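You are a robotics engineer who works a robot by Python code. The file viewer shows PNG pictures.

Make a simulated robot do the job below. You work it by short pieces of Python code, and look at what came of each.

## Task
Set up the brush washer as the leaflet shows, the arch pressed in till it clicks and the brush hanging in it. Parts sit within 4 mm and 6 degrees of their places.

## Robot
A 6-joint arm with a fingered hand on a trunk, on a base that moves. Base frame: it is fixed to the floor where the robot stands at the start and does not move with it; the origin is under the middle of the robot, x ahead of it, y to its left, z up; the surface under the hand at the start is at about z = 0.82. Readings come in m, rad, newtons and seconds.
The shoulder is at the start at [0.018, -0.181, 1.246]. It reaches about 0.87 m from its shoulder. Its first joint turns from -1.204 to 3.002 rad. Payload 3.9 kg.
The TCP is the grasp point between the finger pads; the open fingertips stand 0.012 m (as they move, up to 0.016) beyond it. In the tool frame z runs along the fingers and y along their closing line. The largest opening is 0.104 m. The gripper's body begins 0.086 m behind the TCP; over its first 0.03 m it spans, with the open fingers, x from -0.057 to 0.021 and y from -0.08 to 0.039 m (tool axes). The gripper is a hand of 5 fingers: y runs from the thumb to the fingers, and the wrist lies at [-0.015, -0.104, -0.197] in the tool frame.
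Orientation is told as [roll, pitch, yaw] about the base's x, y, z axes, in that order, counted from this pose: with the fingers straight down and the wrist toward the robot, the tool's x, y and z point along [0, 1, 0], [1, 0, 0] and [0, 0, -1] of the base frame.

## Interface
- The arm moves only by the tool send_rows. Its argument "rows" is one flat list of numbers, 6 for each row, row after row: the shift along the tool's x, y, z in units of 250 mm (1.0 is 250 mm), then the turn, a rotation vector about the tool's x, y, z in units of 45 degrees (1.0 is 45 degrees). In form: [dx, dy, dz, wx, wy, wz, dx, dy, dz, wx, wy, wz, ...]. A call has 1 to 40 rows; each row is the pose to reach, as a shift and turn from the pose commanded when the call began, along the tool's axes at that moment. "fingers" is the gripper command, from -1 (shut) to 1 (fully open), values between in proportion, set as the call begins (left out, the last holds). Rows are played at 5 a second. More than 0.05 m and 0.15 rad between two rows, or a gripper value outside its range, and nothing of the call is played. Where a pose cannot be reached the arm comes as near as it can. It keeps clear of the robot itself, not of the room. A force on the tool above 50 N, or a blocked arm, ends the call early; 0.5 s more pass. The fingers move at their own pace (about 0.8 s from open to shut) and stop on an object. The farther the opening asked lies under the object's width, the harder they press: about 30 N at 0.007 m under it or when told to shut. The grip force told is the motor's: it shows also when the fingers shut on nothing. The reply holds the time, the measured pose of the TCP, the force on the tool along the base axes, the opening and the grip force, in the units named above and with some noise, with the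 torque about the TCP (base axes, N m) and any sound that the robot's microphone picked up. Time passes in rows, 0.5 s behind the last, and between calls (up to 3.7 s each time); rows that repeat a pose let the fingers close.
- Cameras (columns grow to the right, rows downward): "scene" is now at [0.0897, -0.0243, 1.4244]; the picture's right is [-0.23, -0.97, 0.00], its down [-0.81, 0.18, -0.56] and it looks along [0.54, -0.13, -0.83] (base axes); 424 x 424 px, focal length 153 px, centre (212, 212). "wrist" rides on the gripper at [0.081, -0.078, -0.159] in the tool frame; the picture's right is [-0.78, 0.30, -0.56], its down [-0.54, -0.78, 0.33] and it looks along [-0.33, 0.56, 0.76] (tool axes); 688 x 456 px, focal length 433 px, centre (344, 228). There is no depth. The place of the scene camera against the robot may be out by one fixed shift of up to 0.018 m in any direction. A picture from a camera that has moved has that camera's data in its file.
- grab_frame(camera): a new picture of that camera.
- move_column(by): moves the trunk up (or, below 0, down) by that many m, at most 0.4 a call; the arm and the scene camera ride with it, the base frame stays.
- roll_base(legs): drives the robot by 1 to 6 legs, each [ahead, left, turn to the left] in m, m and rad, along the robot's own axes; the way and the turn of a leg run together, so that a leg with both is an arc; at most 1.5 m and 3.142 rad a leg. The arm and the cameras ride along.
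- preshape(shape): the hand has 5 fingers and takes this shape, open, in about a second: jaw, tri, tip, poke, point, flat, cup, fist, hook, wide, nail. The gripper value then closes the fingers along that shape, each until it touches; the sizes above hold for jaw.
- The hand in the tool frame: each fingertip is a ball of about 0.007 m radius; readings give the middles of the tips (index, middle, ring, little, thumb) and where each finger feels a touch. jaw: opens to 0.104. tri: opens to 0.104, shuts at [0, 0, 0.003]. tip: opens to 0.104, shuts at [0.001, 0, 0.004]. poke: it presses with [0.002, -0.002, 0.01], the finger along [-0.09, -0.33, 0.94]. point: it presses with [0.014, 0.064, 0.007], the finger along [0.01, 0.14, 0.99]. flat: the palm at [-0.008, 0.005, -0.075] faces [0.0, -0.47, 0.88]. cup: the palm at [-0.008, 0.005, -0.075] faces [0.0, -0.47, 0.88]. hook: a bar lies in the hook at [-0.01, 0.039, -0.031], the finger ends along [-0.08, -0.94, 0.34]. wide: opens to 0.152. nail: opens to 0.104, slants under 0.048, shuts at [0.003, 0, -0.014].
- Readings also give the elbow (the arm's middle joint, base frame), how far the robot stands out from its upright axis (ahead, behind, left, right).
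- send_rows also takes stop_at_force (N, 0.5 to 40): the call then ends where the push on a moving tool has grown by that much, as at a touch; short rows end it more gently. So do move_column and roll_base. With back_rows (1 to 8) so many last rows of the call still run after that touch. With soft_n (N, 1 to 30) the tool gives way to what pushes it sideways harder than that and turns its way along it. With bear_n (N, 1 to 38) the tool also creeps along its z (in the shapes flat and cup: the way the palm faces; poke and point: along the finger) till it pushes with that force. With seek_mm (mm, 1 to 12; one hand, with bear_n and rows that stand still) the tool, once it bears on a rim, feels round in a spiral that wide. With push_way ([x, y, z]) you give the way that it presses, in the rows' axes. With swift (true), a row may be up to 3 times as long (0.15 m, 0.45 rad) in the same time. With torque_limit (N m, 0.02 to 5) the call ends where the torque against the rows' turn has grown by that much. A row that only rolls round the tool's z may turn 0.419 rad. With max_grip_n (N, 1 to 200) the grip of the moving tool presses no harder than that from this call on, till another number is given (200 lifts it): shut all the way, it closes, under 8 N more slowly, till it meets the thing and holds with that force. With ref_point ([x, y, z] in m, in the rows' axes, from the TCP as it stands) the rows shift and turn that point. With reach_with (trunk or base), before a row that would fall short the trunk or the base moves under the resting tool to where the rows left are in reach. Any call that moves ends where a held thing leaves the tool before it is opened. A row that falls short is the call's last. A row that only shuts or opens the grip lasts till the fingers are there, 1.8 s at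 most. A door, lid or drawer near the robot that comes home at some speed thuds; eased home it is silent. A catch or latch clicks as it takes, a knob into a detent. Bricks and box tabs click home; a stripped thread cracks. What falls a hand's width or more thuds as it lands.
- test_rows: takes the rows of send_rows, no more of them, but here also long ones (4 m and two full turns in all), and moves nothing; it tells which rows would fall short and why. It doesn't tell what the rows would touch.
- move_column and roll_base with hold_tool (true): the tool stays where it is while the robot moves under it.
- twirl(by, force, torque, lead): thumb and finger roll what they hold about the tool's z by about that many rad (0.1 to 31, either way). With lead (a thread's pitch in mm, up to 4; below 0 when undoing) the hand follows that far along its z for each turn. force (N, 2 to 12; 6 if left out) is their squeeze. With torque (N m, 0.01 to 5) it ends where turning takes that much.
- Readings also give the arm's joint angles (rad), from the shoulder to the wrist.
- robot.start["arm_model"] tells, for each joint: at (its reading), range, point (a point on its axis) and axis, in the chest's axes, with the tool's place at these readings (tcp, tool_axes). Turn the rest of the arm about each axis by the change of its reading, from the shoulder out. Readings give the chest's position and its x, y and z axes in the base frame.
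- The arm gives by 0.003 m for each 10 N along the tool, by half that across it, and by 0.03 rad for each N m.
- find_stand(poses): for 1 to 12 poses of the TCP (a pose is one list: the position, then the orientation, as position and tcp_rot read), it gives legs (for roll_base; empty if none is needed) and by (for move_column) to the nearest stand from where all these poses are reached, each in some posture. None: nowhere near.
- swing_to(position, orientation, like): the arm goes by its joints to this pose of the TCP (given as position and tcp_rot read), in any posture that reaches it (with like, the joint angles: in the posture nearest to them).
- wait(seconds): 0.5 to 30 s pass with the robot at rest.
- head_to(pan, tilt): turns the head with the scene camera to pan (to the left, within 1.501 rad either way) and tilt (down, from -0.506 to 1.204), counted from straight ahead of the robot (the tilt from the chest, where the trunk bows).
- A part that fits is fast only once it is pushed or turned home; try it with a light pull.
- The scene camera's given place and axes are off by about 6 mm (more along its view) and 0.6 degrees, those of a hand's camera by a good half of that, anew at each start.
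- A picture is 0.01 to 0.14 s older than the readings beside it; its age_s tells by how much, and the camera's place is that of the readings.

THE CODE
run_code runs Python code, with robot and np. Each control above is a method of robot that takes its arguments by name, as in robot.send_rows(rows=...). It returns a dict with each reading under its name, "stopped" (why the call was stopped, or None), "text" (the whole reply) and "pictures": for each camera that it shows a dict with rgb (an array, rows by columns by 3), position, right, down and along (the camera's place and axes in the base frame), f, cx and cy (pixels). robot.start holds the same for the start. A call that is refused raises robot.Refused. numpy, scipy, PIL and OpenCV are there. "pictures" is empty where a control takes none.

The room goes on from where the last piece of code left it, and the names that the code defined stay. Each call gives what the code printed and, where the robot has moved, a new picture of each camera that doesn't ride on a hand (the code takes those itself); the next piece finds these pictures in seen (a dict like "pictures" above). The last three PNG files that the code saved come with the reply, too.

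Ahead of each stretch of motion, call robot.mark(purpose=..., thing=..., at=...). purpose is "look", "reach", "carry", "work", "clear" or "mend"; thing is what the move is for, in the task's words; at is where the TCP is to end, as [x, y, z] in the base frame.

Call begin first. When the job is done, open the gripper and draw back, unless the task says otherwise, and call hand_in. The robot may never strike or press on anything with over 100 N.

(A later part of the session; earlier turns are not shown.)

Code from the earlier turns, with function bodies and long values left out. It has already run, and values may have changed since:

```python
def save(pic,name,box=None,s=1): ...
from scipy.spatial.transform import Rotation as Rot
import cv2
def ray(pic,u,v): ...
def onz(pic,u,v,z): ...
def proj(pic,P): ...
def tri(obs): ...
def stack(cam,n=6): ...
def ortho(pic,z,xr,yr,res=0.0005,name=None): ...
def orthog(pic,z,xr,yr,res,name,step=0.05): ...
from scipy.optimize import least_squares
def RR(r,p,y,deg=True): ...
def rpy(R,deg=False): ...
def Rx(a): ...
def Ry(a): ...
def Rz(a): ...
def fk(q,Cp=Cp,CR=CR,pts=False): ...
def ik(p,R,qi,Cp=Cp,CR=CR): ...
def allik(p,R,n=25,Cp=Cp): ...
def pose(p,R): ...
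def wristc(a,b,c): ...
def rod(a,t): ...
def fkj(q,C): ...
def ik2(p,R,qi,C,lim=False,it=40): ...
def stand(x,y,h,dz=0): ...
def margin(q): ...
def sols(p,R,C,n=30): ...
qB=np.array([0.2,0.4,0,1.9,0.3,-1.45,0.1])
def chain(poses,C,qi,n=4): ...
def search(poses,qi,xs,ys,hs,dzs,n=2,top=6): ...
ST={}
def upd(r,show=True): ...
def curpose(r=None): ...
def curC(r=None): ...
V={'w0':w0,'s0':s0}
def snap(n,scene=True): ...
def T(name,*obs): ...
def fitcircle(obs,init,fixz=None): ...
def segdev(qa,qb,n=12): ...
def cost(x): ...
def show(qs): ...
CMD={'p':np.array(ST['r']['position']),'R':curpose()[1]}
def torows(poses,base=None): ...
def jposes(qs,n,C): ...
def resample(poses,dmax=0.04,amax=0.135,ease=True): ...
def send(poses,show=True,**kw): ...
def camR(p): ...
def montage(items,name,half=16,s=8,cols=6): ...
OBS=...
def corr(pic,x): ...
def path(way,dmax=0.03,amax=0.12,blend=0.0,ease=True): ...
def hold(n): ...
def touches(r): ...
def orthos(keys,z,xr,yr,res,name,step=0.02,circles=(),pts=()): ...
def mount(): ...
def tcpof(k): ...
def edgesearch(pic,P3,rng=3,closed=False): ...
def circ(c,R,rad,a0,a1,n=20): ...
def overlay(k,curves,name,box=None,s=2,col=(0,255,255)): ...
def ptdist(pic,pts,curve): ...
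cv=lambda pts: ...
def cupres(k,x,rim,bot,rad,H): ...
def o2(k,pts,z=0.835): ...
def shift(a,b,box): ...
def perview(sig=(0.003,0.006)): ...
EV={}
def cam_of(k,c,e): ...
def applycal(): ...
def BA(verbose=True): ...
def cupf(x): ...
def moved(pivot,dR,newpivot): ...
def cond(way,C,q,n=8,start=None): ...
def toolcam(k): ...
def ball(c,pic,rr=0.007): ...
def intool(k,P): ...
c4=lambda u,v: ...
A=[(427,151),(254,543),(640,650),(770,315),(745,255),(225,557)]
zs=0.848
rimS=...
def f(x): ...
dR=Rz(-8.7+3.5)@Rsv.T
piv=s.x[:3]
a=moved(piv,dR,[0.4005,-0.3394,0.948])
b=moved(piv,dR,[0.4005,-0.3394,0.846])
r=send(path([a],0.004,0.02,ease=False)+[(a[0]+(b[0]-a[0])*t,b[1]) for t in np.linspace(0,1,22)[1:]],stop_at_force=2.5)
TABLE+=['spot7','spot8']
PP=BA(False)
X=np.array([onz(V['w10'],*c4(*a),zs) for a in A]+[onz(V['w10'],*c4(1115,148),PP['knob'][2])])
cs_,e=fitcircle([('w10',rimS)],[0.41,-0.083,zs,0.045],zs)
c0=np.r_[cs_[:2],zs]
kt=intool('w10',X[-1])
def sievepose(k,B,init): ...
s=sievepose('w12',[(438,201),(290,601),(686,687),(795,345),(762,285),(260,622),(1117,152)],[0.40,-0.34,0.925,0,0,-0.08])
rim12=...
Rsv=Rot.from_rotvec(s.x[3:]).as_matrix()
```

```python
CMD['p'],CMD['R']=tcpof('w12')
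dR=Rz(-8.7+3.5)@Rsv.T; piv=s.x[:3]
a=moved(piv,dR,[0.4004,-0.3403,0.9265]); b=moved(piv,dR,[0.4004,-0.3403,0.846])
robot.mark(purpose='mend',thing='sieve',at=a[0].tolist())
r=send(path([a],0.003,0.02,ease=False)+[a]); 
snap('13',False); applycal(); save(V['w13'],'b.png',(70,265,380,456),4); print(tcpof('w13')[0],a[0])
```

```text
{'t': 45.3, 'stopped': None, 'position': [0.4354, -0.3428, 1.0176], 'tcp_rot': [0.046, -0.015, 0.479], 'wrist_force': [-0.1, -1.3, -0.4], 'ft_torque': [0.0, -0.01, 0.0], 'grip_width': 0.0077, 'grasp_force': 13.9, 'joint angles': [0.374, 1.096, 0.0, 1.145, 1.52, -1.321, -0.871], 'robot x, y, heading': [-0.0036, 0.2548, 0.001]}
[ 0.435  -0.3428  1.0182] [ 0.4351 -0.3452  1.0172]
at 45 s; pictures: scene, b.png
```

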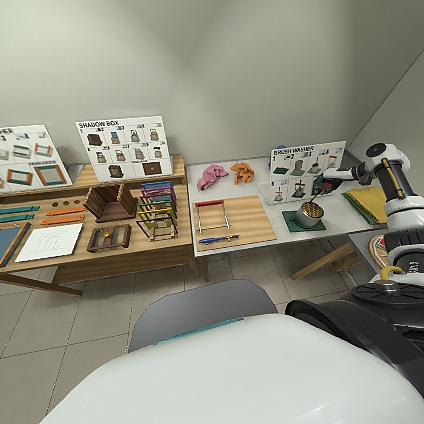

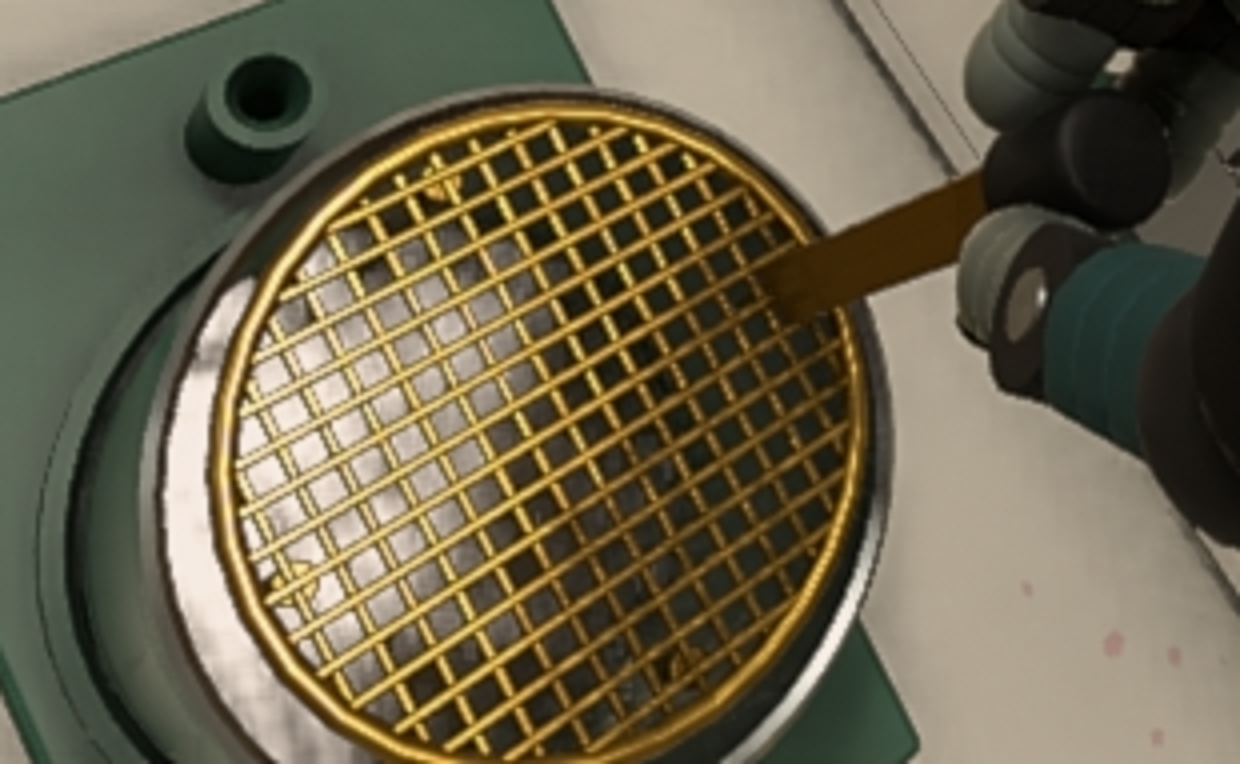

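```python
b4=lambda u,v:tuple(2*x for x in c4(u,v))
OBS['sockL']['w13']=b4(268,91);OBS['spot7']['w13']=b4(1113,644);OBS['spot8']['w13']=b4(1027,589)
for n in ('matFR','spot3','spot4','spot5','spot6','orange'): OBS[n]['w13']=tuple(2*proj(V['w13'],PP[n]))
def refine(n,k,ref,h=6,sr=5):
    # template match from a near view
    u,v=np.array(OBS[n][ref])/2; g=lambda kk:np.asarray(V[kk]['rgb'],np.float32)
    tp=cv2.getRectSubPix(g(ref),(2*h+1,2*h+1),(u-0.5,v-0.5)); u1,v1=np.array(OBS[n][k])/2
    im=cv2.getRectSubPix(g(k),(2*(h+sr)+1,)*2,(u1-0.5,v1-0.5))
    m=cv2.matchTemplate(im,tp,cv2.TM_CCOEFF_NORMED); m2=cv2.resize(m,None,fx=10,fy=10,interpolation=cv2.INTER_CUBIC); j=np.unravel_index(m2.argmax(),m2.shape)
    d=(np.array(j[::-1])+0.5)/10-0.5-sr; OBS[n][k]=(2*(u1+d[0]),2*(v1+d[1])); return d.round(1),round(float(m.max()),2)
for n in ('matFR','spot3','spot4','spot5','spot6','orange','sockL','spot7','spot8'): print(n,refine(n,'w13','w12'))
PP=BA(False); print(EV['w13'])
s=sievepose('w13',[(441,183),(294,580),(688,664),(795,324),(765,266),(265,601),(1113,157)],[0.40,-0.34,0.925,0,0,-0.08])
rim13=[b4(*p) for p in [(138,500),(170,345),(265,205),(395,115),(545,84),(700,130),(895,450),(862,615),(760,750),(175,670)]]
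for z in (0.917,0.920,0.923): print(z,fitcircle([('w13',rim13)],[0.4,-0.34,z,0.0517],z))
```

```text
matFR (array([ 0.5, -1.5]), 0.99)
spot3 (array([ 0.8, -1.3]), 0.96)
spot4 (array([ 0.5, -1.5]), 0.95)
spot5 (array([ 0.5, -1.5]), 0.94)
spot6 (array([ 0.5, -1.5]), 0.96)
orange (array([ 0.7, -2.4]), 0.98)
sockL (array([-0.5,  0.3]), 0.93)
spot7 (array([-0.2,  0.2]), 0.98)
spot8 (array([0.2, 0.2]), 0.98)
cal [-0.0021 -0.0007 -0.0008 -0.0024  0.0049 -0.0036 -0.      0.     -0.     -0.      0.      0.      0.8176  0.827 ] 
sd [0.0016 0.0014 0.0018 0.0018 0.0019 0.0019 0.009  0.009  0.009  0.007  0.007  0.007  0.0023 0.0023] rms 0.5182085311329652
[-0.     -0.0001 -0.0007 -0.0019 -0.0007 -0.0005]
[ 0.402  -0.3378  0.9266  0.0211 -0.026  -0.0748] [ 1.211  -1.4922 -4.2831] 3.374213826115522
0.917 (array([ 0.401 , -0.3407, -2.2567,  0.0527]), np.float64(0.0012126609748724926))
0.92 (array([ 0.4001, -0.3404, -2.2615,  0.0521]), np.float64(0.0011987145976969649))
0.923 (array([ 0.3993, -0.3401, -2.2663,  0.0515]), np.float64(0.0011847760651054612))
at 45 s; pictures: none, as the robot has not moved
```

```python
Rsv=Rot.from_rotvec(s.x[3:]).as_matrix(); dR=Rz(-8.7+3.5)@Rsv.T; piv=s.x[:3]
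CMD['p'],CMD['R']=tcpof('w13')
a=moved(piv,dR,[0.4003,-0.3400,0.925]); b=moved(piv,dR,[0.4003,-0.3400,0.846])
robot.mark(purpose='carry',thing='sieve',at=b[0].tolist())
r=send(path([a],0.002,0.02,ease=False)+[(a[0]+(b[0]-a[0])*t,b[1]) for t in np.linspace(0,1,18)[1:]],stop_at_force=3,show=False); print(r['position'],r['wrist_force'],r['ft_torque'])
snap('14'); applycal(); print(tcpof('w14')[0],b[0]); save(V['w14'],'w14.png',s=2)
```

```text
t: 49.5
position: [0.436, -0.3439, 0.9456]
tcp_rot: [0.041, 0.007, 0.463]
wrist_force: [0.0, 0.0, 0.3]
ft_torque: [-0.03, -0.02, 0.01]
grip_width: 0.008
grasp_force: 12.0
shape: tri
fingertips: [[0.008, 0.0092, 0.003], [-0.009, 0.0099, 0.0045], [-0.0244, -0.0036, -0.0649], [-0.0376, -0.0048, -0.0705], [0.0, -0.0116, 0.003]]
touch: [[0.0049, 0.0057, 0.003], [-0.0058, 0.0054, 0.0037], -, -, [-0.0001, -0.007, 0.003]]
joint angles: [0.428, 0.958, 0.0, 0.972, 1.386, -1.279, -0.997]
elbow: [0.1182, -0.2006, 1.1875]
joints allow a turn about the tool's z of: [2.793, -0.175]
trunk travel left (down, up): [-0.448, 0.009]
robot x, y, heading: [-0.0036, 0.2548, 0.001]
stands out: [0.488, 0.284, 0.284, 0.72]
chest position: [-0.0296, 0.2466, 1.3455]
chest axes: [[1.0, 0.0029, -0.0011], [-0.0029, 1.0, 0.0047], [0.0012, -0.0047, 1.0]]
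head pan, tilt: [-0.229, 0.944]
stopped in row 19: the force on the tool changed by as much as was asked; the commanded pose now lies on the row's line, as far along as the tool got
[0.436, -0.3439, 0.9456] [0.0, 0.0, 0.3] [-0.03, -0.02, 0.01]
[ 0.4363 -0.344   0.9453] [ 0.4357 -0.3438  0.9368]
at 50 s; pictures: scene, w14.png
```

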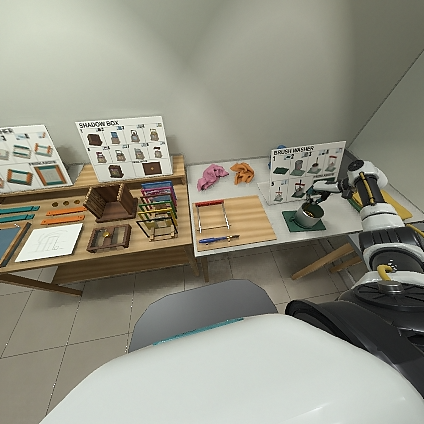

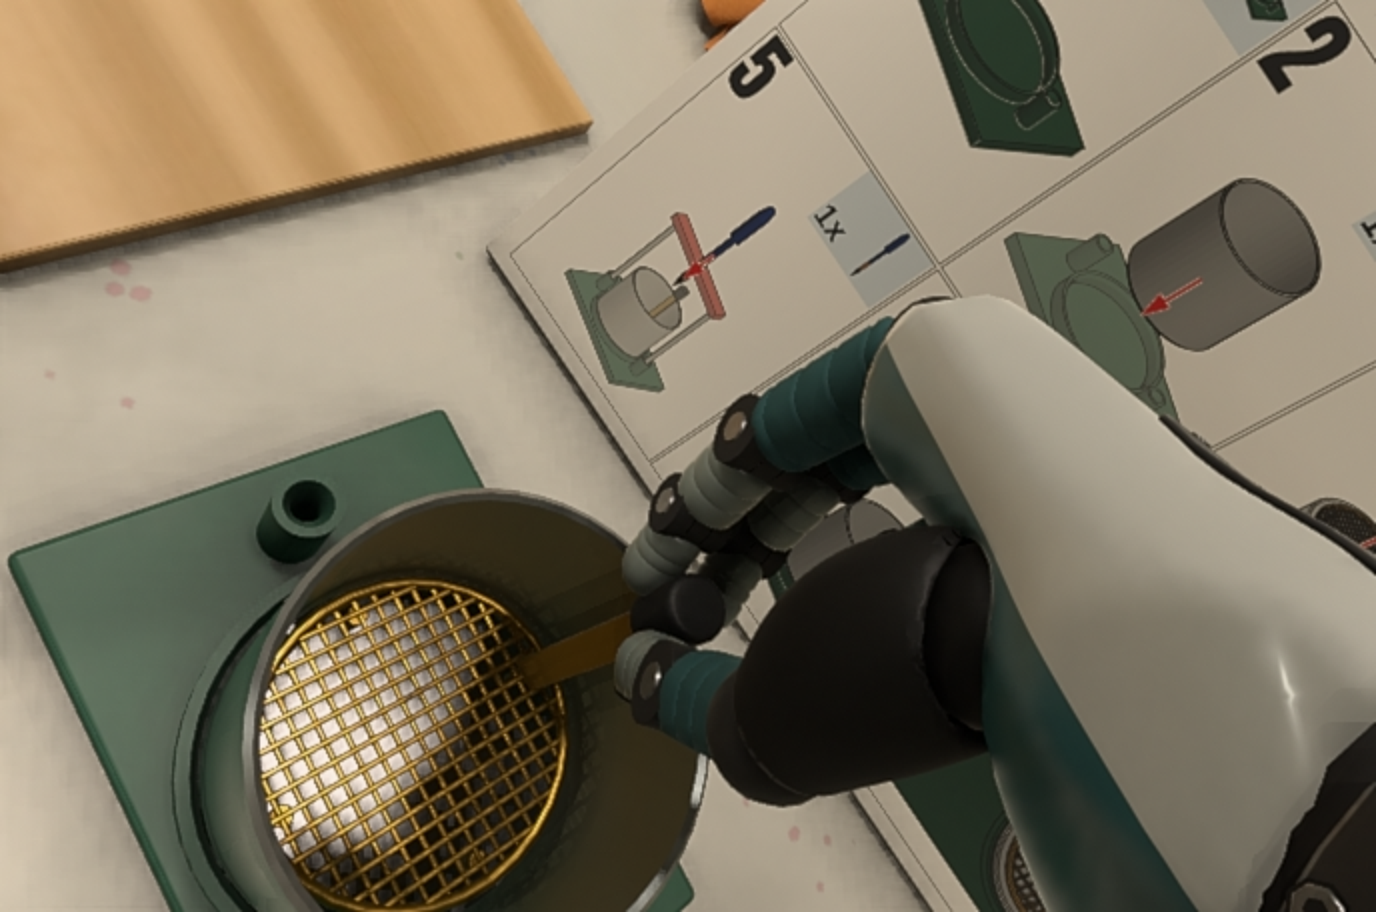

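```python
for n,uv in dict(matFR=(592,123),sockL=(308,502),spot3=(459,255),spot4=(128,403),spot5=(50,374),spot6=(140,293),spot7=(794,834)).items(): OBS[n]['w14']=uv
montage([(n,k,u/2,v/2) for n,o in OBS.items() for k,(u,v) in o.items() if k in('w14',)],'m.png',half=16,s=6,cols=8)
PP=BA(False); print(EV['w14'],PP['sockL'])
save(V['w14'],'b.png',(70,265,380,456),4)
orthos(['w14'],0.853,(0.33,0.47),(-0.41,-0.25),0.0002,'a.png',circles=[(0.4003,-0.3402,0.045)],pts=[(0.4003,-0.3402)])
```

```text
cal [-0.0021 -0.0007 -0.0009 -0.002   0.0047 -0.0037 -0.     -0.      0.      0.     -0.      0.      0.8177  0.8269] 
sd [0.0016 0.0014 0.0018 0.0018 0.0019 0.0019 0.009  0.009  0.009  0.007  0.007  0.007  0.0023 0.0023] rms 0.5305064529403969
[-0.0005 -0.0007  0.0004  0.0009  0.     -0.0002] [ 0.411  -0.2679  0.8626]
at 50 s; pictures: m.png, b.png, a.png
```

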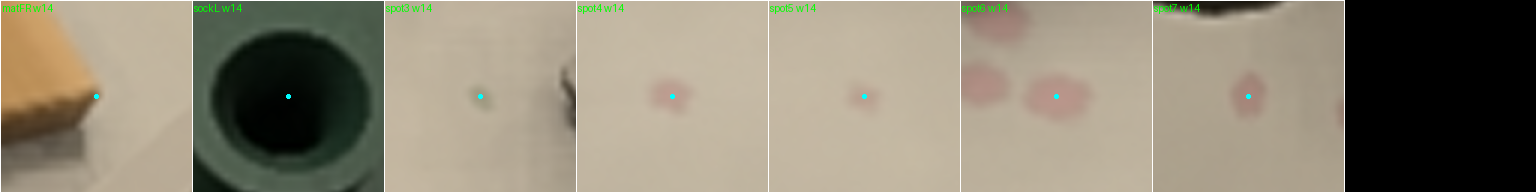

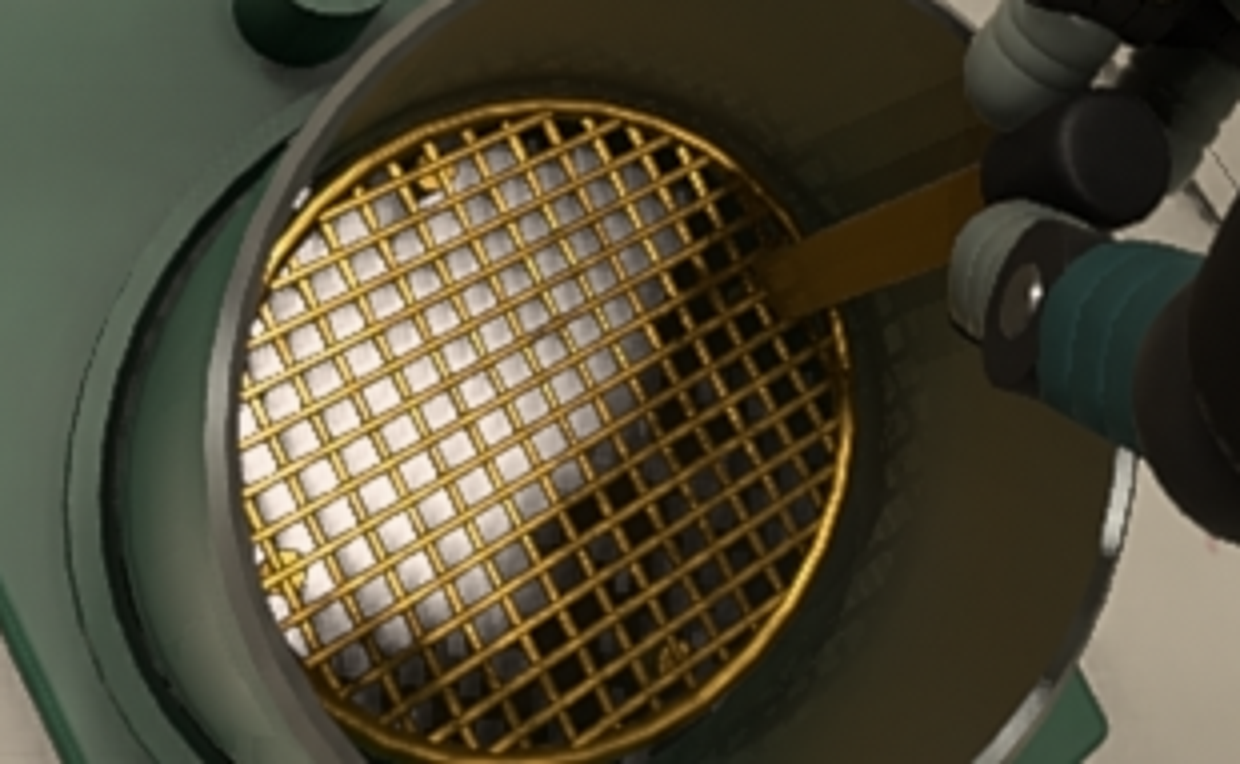

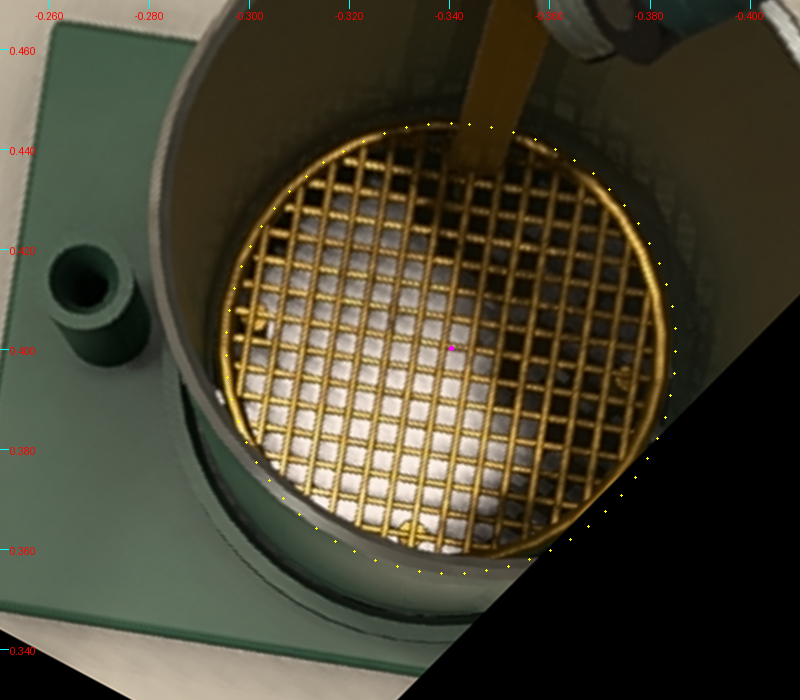

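```python
for n in ('barTL','barUL','barTR','barUR','hole','legR','btip','matFL','matFR'): print(n,PP[n])
CMD['p'],CMD['R']=tcpof('w14')
TL,UL,TR,UR=[PP[n] for n in('barTL','barUL','barTR','barUR')]
d=(TL+UL-TR-UR)/2; ayaw=np.degrees(np.arctan2(-d[0],d[1])); print('arch yaw',ayaw,'len',np.linalg.norm(d))
bc=(TL+UL+TR+UR)/4; Ra=RR(0,0,ayaw); pa=np.r_[bc[:2],0.8435]+0.019*Ra[:,0]; print(pa)
up=CMD['p']+[0,0,0.06]
way=[(up,CMD['R']),([0.46,-0.15,1.02],RR(0,0,25)),([0.56,0.08,0.98],RR(0,0,5)),(pa+[0,0,0.07],Ra),(pa,Ra)]
print(robot.test_rows(rows=torows(way))['text'])
C=curC(); qn=np.array(ST['r']['joint angles'])
for o in cond(way,C,qn): print(*o)
orthos(['w2'],0.839,(0.36,0.65),(0.0,0.24),0.0003,'a.png')
```

```text
barTL [0.6275 0.2102 0.8526]
barUL [0.6159 0.2104 0.8529]
barTR [0.6174 0.0477 0.8516]
barUR [0.6074 0.0482 0.8495]
hole [0.6117 0.13   0.8395]
legR [0.4349 0.0688 0.8405]
btip [0.3817 0.0265 0.8421]
matFL [0.654  0.2265 0.827 ]
matFR [ 0.6276 -0.1711  0.8267]
arch yaw -3.2923361465410443 len 0.1626461141879805
[0.6181 0.1481 0.8435]
would fall short: row 4, 5 (row 4: the arm would meet the robot's body; short by 0.064 m and 0.087 rad; another posture of the arm reaches the last pose; with reach_with the robot looks for a place from which the rows are in reach)
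fingertips at the last pose, as now bent (base frame): [[0.627, 0.155, 0.839], [0.627, 0.138, 0.838], [0.613, 0.123, 0.907], [0.611, 0.111, 0.912], [0.606, 0.148, 0.839]]
0.037 0.67 0.0 [ 0.41  1.05  0.    1.09  1.44 -1.33 -0.88]
0.043 0.65 0.0 [ 0.11  0.95  0.    1.87  1.11 -1.21 -0.19]
0.064 0.26 0.0 [ 0.44 -0.14  0.    1.63 -0.08 -1.42 -0.08]
0.09 0.13 0.0 [ 0.56 -0.27  0.    1.13 -0.35 -1.07  0.2 ]
0.071 0.14 0.0 [ 0.57 -0.24  0.    0.88 -0.37 -0.84  0.28]
at 50 s; pictures: scene, a.png
```

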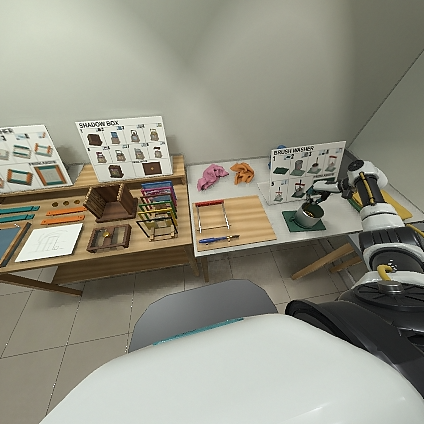

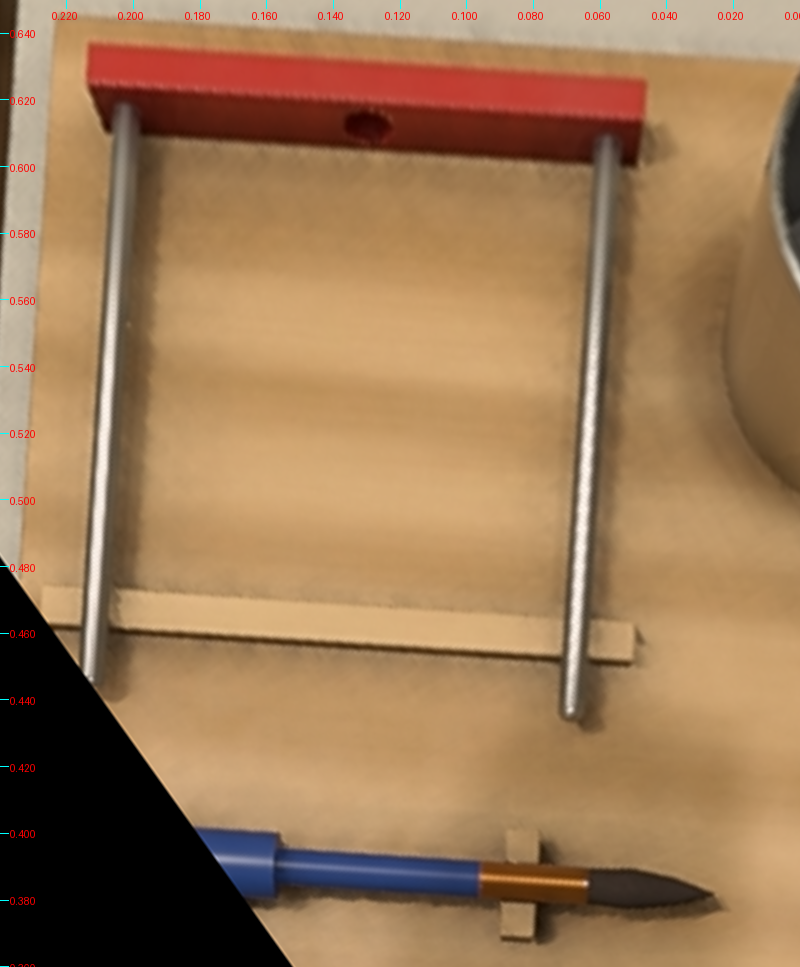

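```python
def standC(x,y,h,dz):
    return (Rz(h)@np.array([-0.026+0.006*(0.1-dz)/0.1,-0.006,1.245+dz])+[x,y,0],Rz(h))
Rp=RR(0,-90,-8.7); pp=np.array([0.4005,-0.3402,1.011])+0.019*Rp[:,0]
for st in [(0,0.25,0,0.1),(0,0.15,0,0.1),(0,0.05,0,0.1),(-0.06,0.15,0,0.1),(-0.06,0.05,0,0.1),(-0.06,0.15,0,0),(-0.06,0.05,0,0),(0,0.05,0,0),(-0.06,0.0,0,0),(-0.1,0.1,0,-0.1),(-0.1,0.0,0,-0.1)]:
    C=standC(*st); q,e=ik2(pp,Rp,np.array([-0.3,0.6,0,1.5,0.7,0.9,-0.2]),C)
    o=cond([(pp+[0,0,0.04],Rp),(pp+[0,0,0.14],Rp)],C,q,start=(pp,Rp))
    print(st,q.round(2),'%.4f'%e,[x[:3] for x in o],o[-1][3],'elb',fkj(q,C)[3][2].round(2))
for st in [(0,0.38,0,0.1),(0,0.42,0,0.1),(0,0.46,0,0.1),(0,0.42,0,0)]:
    C=standC(*st); q,e=ik2(pa,Ra,qB,C); print(st,q.round(2),e,np.linalg.svd(fkj(q,C)[2])[1][-1])
    for x in (0.42,0.48,0.54):
        q,e=ik2(np.array([x,0.14,1.14]),RR(0,-90,-4),np.array([-0.3,0.2,0,1.9,0.1,0.6,0]),C); print('     up',x,q.round(2),'%.4f'%e,fkj(q,C)[3][2].round(2))
```

```text
(0, 0.25, 0, 0.1) [-0.12  0.64  0.    0.97  0.56  1.25  0.23] 0.0001 [(np.float64(0.041), np.float64(0.77), np.float64(0.0)), (np.float64(0.029), np.float64(0.46), np.float64(0.0))] [-0.69  1.26  0.    1.68  1.42  1.33 -0.23] elb [ 0.01 -0.13  1.08]
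(0, 0.15, 0, 0.1) [-0.3   0.53  0.    1.39  0.61  1.11 -0.05] 0.0000 [(np.float64(0.054), np.float64(0.75), np.float64(0.0)), (np.float64(0.032), np.float64(0.43), np.float64(0.0))] [-0.72  1.19  0.    1.99  1.42  1.29 -0.54] elb [-0.04 -0.2   1.07]
(0, 0.05, 0, 0.1) [-0.36  0.32  0.    1.59  0.47  0.99 -0.18] 0.0000 [(np.float64(0.061), np.float64(0.73), np.float64(0.0)), (np.float64(0.041), np.float64(0.31), np.float64(0.0))] [-0.58  0.78  0.    2.2   1.21  0.92 -0.75] elb [-0.07 -0.24  1.04]
(-0.06, 0.15, 0, 0.1) [-0.09  0.47  0.    1.21  0.49  1.06  0.03] 0.0000 [(np.float64(0.052), np.float64(0.88), np.float64(0.0)), (np.float64(0.043), np.float64(0.66), np.float64(0.0))] [-0.38  0.9   0.    1.86  1.23  0.91 -0.48] elb [-0.04 -0.18  1.05]
(-0.06, 0.05, 0, 0.1) [-0.17  0.28  0.    1.44  0.4   0.95 -0.13] 0.0000 [(np.float64(0.059), np.float64(0.69), np.float64(0.0)), (np.float64(0.037), np.float64(0.45), np.float64(0.0))] [-0.33  0.61  0.    2.06  1.11  0.69 -0.7 ] elb [-0.07 -0.23  1.03]
(-0.06, 0.15, 0, 0) [-0.32  0.74  0.    1.72  0.98  0.89 -0.33] 0.0000 [(np.float64(0.043), np.float64(0.64), np.float64(0.0)), (np.float64(0.0), np.float64(0.4), np.float64(0.032))] [-0.62  1.51  0.    2.11  1.75  1.37 -0.66] elb [-0.09 -0.26  1.01]
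(-0.06, 0.05, 0, 0) [-0.32  0.47  0.    1.92  0.83  0.71 -0.48] 0.0000 [(np.float64(0.038), np.float64(0.44), np.float64(0.0)), (np.float64(0.029), np.float64(0.17), np.float64(0.0))] [-0.46  1.26  0.    2.34  1.78  1.14 -1.  ] elb [-0.1  -0.28  0.96]
(0, 0.05, 0, 0) [-0.54  0.58  0.    2.06  0.93  0.85 -0.56] 0.0002 [(np.float64(0.041), np.float64(0.3), np.float64(0.0)), (np.float64(0.0), np.float64(0.05), np.float64(0.024))] [-0.94  1.88  0.    2.45  1.81  1.96 -0.93] elb [-0.1  -0.31  0.99]
(-0.06, 0.0, 0, 0) [-0.3   0.27  0.    1.96  0.61  0.61 -0.45] 0.0000 [(np.float64(0.029), np.float64(0.38), np.float64(0.0)), (np.float64(0.028), np.float64(0.1), np.float64(0.0))] [-0.33  0.91  0.    2.42  1.77  0.84 -1.25] elb [-0.11 -0.27  0.93]
(-0.1, 0.1, 0, -0.1) [-0.3   0.98  0.    2.07  1.53  0.83 -0.8 ] 0.0000 [(np.float64(0.036), np.float64(0.36), np.float64(0.0)), (np.float64(0.0), np.float64(0.23), np.float64(0.043))] [-0.3   1.62  0.    2.28  2.05  1.23 -0.87] elb [-0.1  -0.36  0.96]
(-0.1, 0.0, 0, -0.1) [-0.21  0.58  0.    2.24  1.49  0.54 -1.14] 0.0001 [(np.float64(0.034), np.float64(0.19), np.float64(0.0)), (np.float64(0.044), np.float64(0.07), np.float64(0.0))] [-0.03  1.19  0.    2.45  2.26  0.94 -1.43] elb [-0.1  -0.37  0.87]
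(0, 0.38, 0, 0.1) [ 0.55 -0.01  0.    0.98 -0.05 -0.89  0.08] 3.769519552858196e-05 0.08434635485043254
     up 0.42 [-0.38 -0.02  0.    2.09  0.08  0.51 -0.12] 0.0000 [-0.08  0.2   1.03]
     up 0.48 [-0.2  -0.02  0.    1.95  0.1   0.46 -0.14] 0.0001 [-0.02  0.2   1.02]
     up 0.54 [-0.02 -0.01  0.    1.78  0.11  0.46 -0.15] 0.0000 [0.04 0.2  1.02]
(0, 0.42, 0, 0.1) [ 0.56  0.07  0.    0.96  0.04 -0.88  0.02] 2.235311833333275e-05 0.08554166522830858
     up 0.42 [-0.41  0.2   0.    2.14  0.48  0.53 -0.36] 0.0000 [-0.09  0.17  1.04]
     up 0.48 [-0.22  0.16  0.    1.98  0.4   0.47 -0.29] 0.0000 [-0.03  0.18  1.02]
     up 0.54 [-0.02  0.12  0.    1.79  0.3   0.46 -0.21] 0.0000 [0.04 0.19 1.02]
(0, 0.46, 0, 0.1) [ 0.58  0.14  0.    0.92  0.14 -0.86 -0.04] 5.1595586316183135e-05 0.07884446505667989
     up 0.42 [-0.46  0.45  0.    2.15  0.82  0.64 -0.53] 0.0000 [-0.09  0.13  1.07]
     up 0.48 [-0.24  0.34  0.    1.99  0.68  0.53 -0.42] 0.0000 [-0.03  0.16  1.04]
     up 0.54 [-0.03  0.26  0.    1.78  0.48  0.49 -0.26] 0.0000 [0.03 0.19 1.03]
(0, 0.42, 0, 0) [ 0.55  0.08  0.    1.32  0.05 -1.22  0.04] 0.00019091310313436047 0.10621989761610083
     up 0.42 [-0.49  0.83  0.    2.53  1.6   0.78 -1.2 ] 0.0001 [-0.06 -0.01  1.03]
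     up 0.48 [-0.23  0.63  0.    2.38  1.68  0.53 -1.29] 0.0000 [-0.01  0.04  0.98]
     up 0.54 [-0.03  0.48  0.    2.2   1.68  0.35 -1.34] 0.0000 [0.04 0.08 0.95]
at 50 s; pictures: none, as the robot has not moved
```

```python
robot.mark(purpose='clear',thing='sieve',at=[0.436,-0.335,1.005])
ps=hold(3)+path([(CMD['p']+[0,0,0.03],CMD['R']),([0.436,-0.335,1.005],RR(0,0,27))],0.02,blend=0.012)
r=send(ps,fingers=-0.1); 
r=upd(robot.preshape(shape='jaw'))
snap('15'); applycal(); save(V['w15'],'w15.png',s=2)
for n in ('matFR','spot3','spot4','spot5','spot6','orange','sockL','spot7','spot8'):
    OBS[n]['w15']=tuple(2*proj(V['w15'],PP[n])); print(n,refine(n,'w15','w12'))
```

```text
{'t': 52.7, 'stopped': None, 'position': [0.4356, -0.3351, 1.006], 'tcp_rot': [0.0, 0.006, 0.47], 'wrist_force': [-0.5, 0.1, -0.1], 'ft_torque': [0.04, 0.02, -0.02], 'grip_width': 0.0476, 'grasp_force': 0.0, 'joint angles': [0.272, 1.112, 0.0, 1.25, 1.501, -1.229, -0.812], 'robot x, y, heading': [-0.0036, 0.2548, 0.001]}
{'t': 53.6, 'stopped': None, 'position': [0.4358, -0.3351, 1.0059], 'tcp_rot': [0.0, 0.007, 0.473], 'wrist_force': [0.6, 0.3, -0.7], 'ft_torque': [0.01, 0.03, 0.0], 'grip_width': 0.0981, 'grasp_force': 0.1, 'joint angles': [0.274, 1.112, 0.0, 1.248, 1.501, -1.23, -0.813], 'robot x, y, heading': [-0.0036, 0.2548, 0.001]}
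matFR (array([0.5, 0.3]), 0.99)
spot3 (array([1.3, 0.3]), 0.91)
spot4 (array([1.8, 0.2]), 0.98)
spot5 (array([2.3, 0.3]), 0.96)
spot6 (array([2. , 0.2]), 0.95)
orange (array([ 0.8, -0.2]), 0.99)
sockL (array([ 1.3, -0.3]), 0.94)
spot7 (array([-5.4,  5.4]), 0.53)
spot8 (array([-5.4,  5.4]), 0.45)
at 54 s; pictures: scene, w15.png
```

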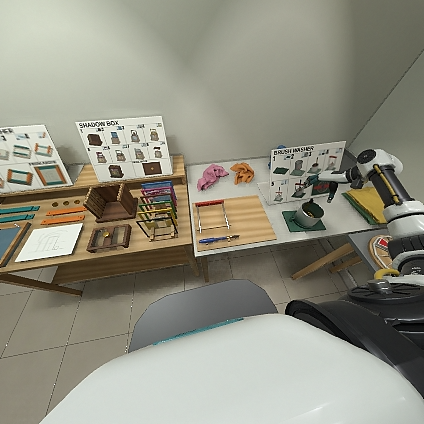

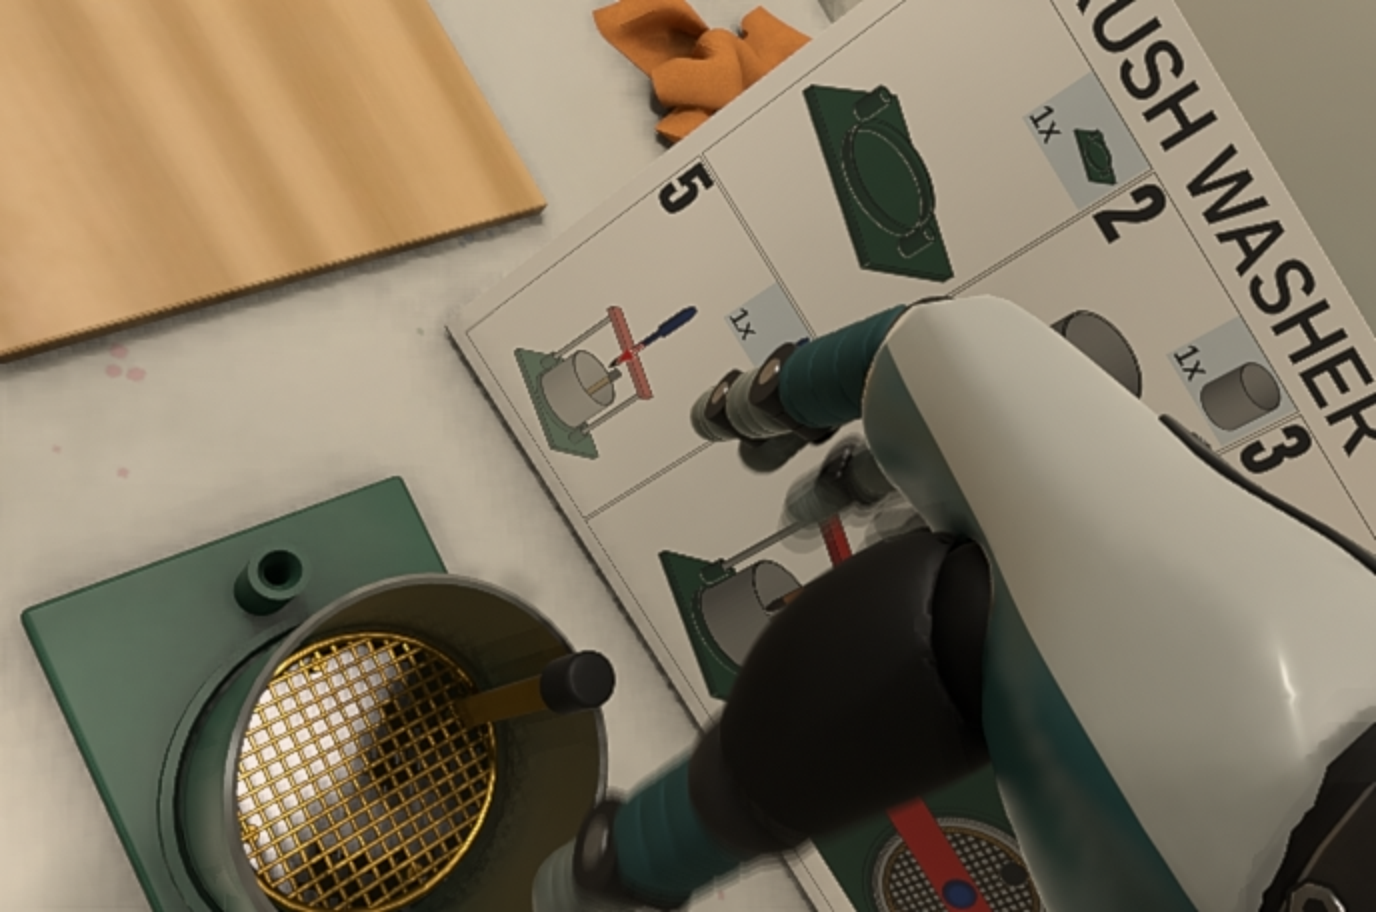

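```python
OBS['spot7'].pop('w15');OBS['spot8'].pop('w15')
PP=BA(False)
orthos(['w15'],0.853,(0.33,0.47),(-0.41,-0.25),0.0002,'a.png',circles=[(0.4003,-0.3402,0.045)],pts=[(0.4003,-0.3402)])
print('knob',onz(V['w15'],590/2,677/2,0.948))
pre=pa+[-0.005,-0.165,0.085]
ps=path([([0.45,-0.19,1.015],RR(0,0,25)),(pre+[-0.03,-0.02,0.04],RR(0,0,3)),(pre,Ra)],0.035,blend=0.04); print(len(ps))
tt=robot.test_rows(rows=torows(ps))['text']; print(tt)
if tt.startswith('every'):
    robot.mark(purpose='reach',thing='arch',at=pa.tolist())
    r=send(ps,fingers=-0.05)
    def roll(legs,**kw):
        b0=np.array(ST['r']['robot x, y, heading']); r=upd(robot.roll_base(legs=legs,**kw)); b1=np.array(r['robot x, y, heading'])
        dRb=Rz(np.degrees(b1[2]-b0[2])); CMD['p']=dRb@(CMD['p']-np.r_[b0[:2],0])+np.r_[b1[:2],0]; CMD['R']=dRb@CMD['R']; return r
    r=roll([[0,0.163,0]]); print(CMD['p'])
    snap('16'); applycal(); save(V['w16'],'w16.png',s=2)
```

```text
cal [-0.0021 -0.0008 -0.0008 -0.002   0.0044 -0.0038 -0.     -0.      0.     -0.     -0.     -0.      0.8177  0.8268] 
sd [0.0016 0.0014 0.0018 0.0018 0.0019 0.0019 0.009  0.009  0.009  0.007  0.007  0.007  0.0023 0.0023] rms 0.5375399677761354
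knob [ 0.4378 -0.3439  0.948 ]
13
every row is in reach
fingertips at the last pose, as now bent (base frame): [[0.67, -0.015, 0.924], [0.671, -0.032, 0.923], [0.67, -0.048, 0.926], [0.666, -0.064, 0.946], [0.554, -0.014, 0.927]]
{'t': 59.0, 'stopped': None, 'position': [0.6134, -0.0157, 0.9252], 'tcp_rot': [-0.007, 0.004, -0.06], 'wrist_force': [0.6, 0.3, -0.5], 'ft_torque': [-0.02, 0.01, 0.0], 'grip_width': 0.0487, 'grasp_force': 0.1, 'joint angles': [0.552, 0.072, 0.0, 1.264, 0.03, -1.173, 0.038], 'robot x, y, heading': [-0.0036, 0.2548, 0.001]}
{'t': 60.6, 'stopped': None, 'position': [0.6133, 0.1422, 0.9262], 'tcp_rot': [-0.004, 0.005, -0.058], 'wrist_force': [-0.8, -1.2, -0.5], 'ft_torque': [0.01, -0.02, -0.02], 'grip_width': 0.0487, 'grasp_force': 0.1, 'joint angles': [0.553, 0.073, 0.0, 1.26, 0.033, -1.171, 0.038], 'robot x, y, heading': [-0.0013, 0.4159, 0.002]}
[0.6157 0.1448 0.9285]
at 61 s; pictures: scene, a.png, w16.png
```

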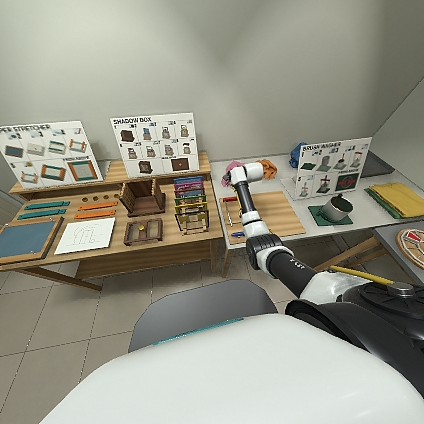

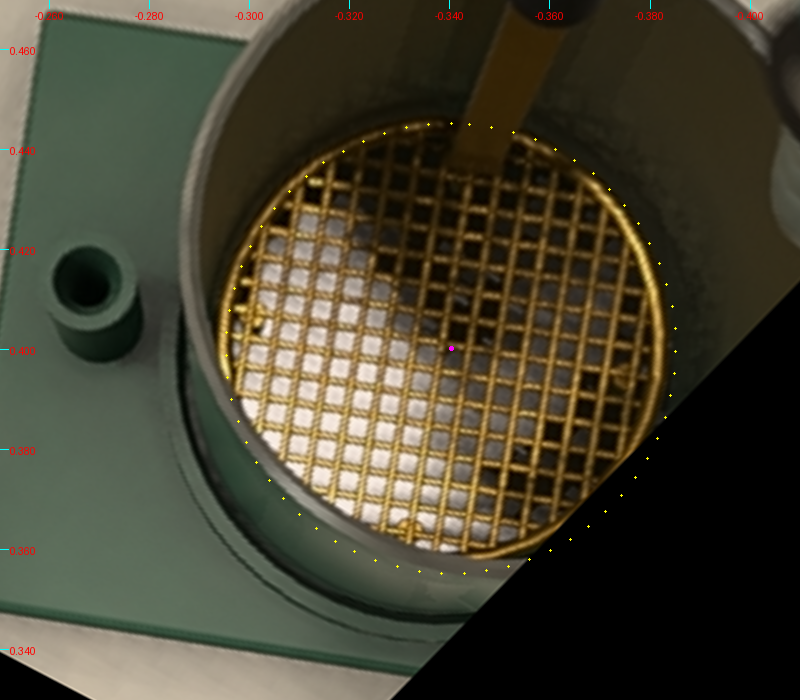

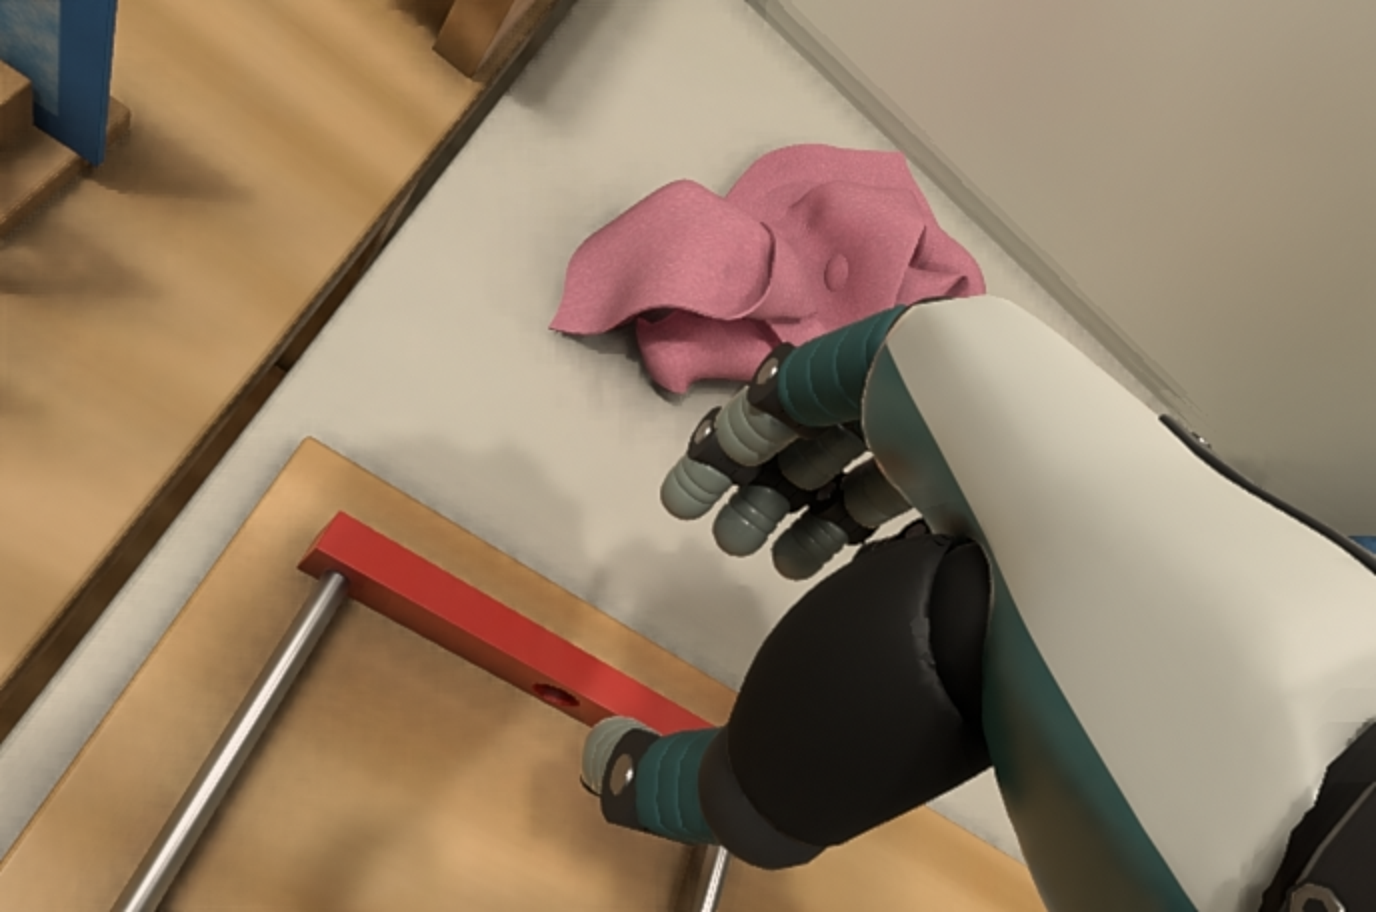

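```python
for n,uv in dict(barTL=(342,511),barUL=(316,547),matFL=(309,436),pink=(549,328),hole=(556,695)).items(): OBS[n]['w16']=uv
montage([(n,k,u/2,v/2) for n,o in OBS.items() for k,(u,v) in o.items() if k in('w16',)],'m.png',half=16,s=6,cols=8)
PP=BA(False); print(EV['w16'])
for n in ('barTL','barUL','barTR','barUR','hole','legR'): print(n,PP[n])
DIM=dict(Lb=0.163,tb=0.0115,wb=0.025,D=0.146,r=0.004,Ll=0.174)
def archcurves(pic,c,R,d,n=30):
    L,t,w=d['Lb']/2,d['tb']/2,d['wb']/2; out={}
    s=np.linspace(-1,1,n)[:,None]
    T_=lambda P:c+P@R.T
    for sy,ny in((1,'T'),(-1,'U')):
        for sz,nz in((-1,'n'),(1,'f')): out[ny+nz]=T_(s*[L*0.97,0,0]+[0,sy*t,sz*w])
    s2=np.linspace(-0.7,0.7,5)[:,None]
    for sx,nx in((1,'L'),(-1,'R')):
        out[nx+'n']=T_(s2*[0,t,0]+[sx*L,0,-w]); out[nx+'U']=T_(s2*[0,0,w]+[sx*L,-t,0])
        ax=T_(np.linspace(0.012,d['Ll']-0.006,n)[:,None]*[0,-1,0]+[sx*d['D']/2,-t,0])
        v=ax-pic['position']; u=R[:,1]; vp=v-np.outer(v@u,u); dist=np.linalg.norm(vp,axis=1)[:,None]; vp/=dist; side=np.cross(u,vp); sn=d['r']/dist
        out['leg'+nx+'a']=ax+d['r']*(side*np.sqrt(1-sn**2)-vp*sn); out['leg'+nx+'b']=ax+d['r']*(-side*np.sqrt(1-sn**2)-vp*sn)
    return out
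cA=np.array([0.6171,0.1292,0.8395]); RA=RR(0,0,-3.6)
overlay('w16',list(archcurves(V['w16'],cA,RA,DIM).values()),'a.png',(40,230,400,456),4)
overlay('w3',list(archcurves(V['w3'],cA,RA,DIM).values()),'b.png',(0,30,260,350),3.5)
```

```text
cal [-0.0021 -0.0007 -0.0009 -0.002   0.0046 -0.0038 -0.     -0.     -0.     -0.      0.     -0.      0.8178  0.827 ] 
sd [0.0016 0.0013 0.0018 0.0016 0.0017 0.0015 0.009  0.009  0.009  0.007  0.007  0.007  0.0022 0.0023] rms 0.5406215271963014
[-0.      0.0001 -0.0002  0.0001 -0.     -0.0001]
barTL [0.628  0.2102 0.8525]
barUL [0.6168 0.2113 0.8513]
barTR [0.6174 0.0477 0.8516]
barUR [0.6074 0.0482 0.8495]
hole [0.6115 0.1299 0.8399]
legR [0.435  0.0688 0.8404]
at 61 s; pictures: m.png, a.png, b.png
```

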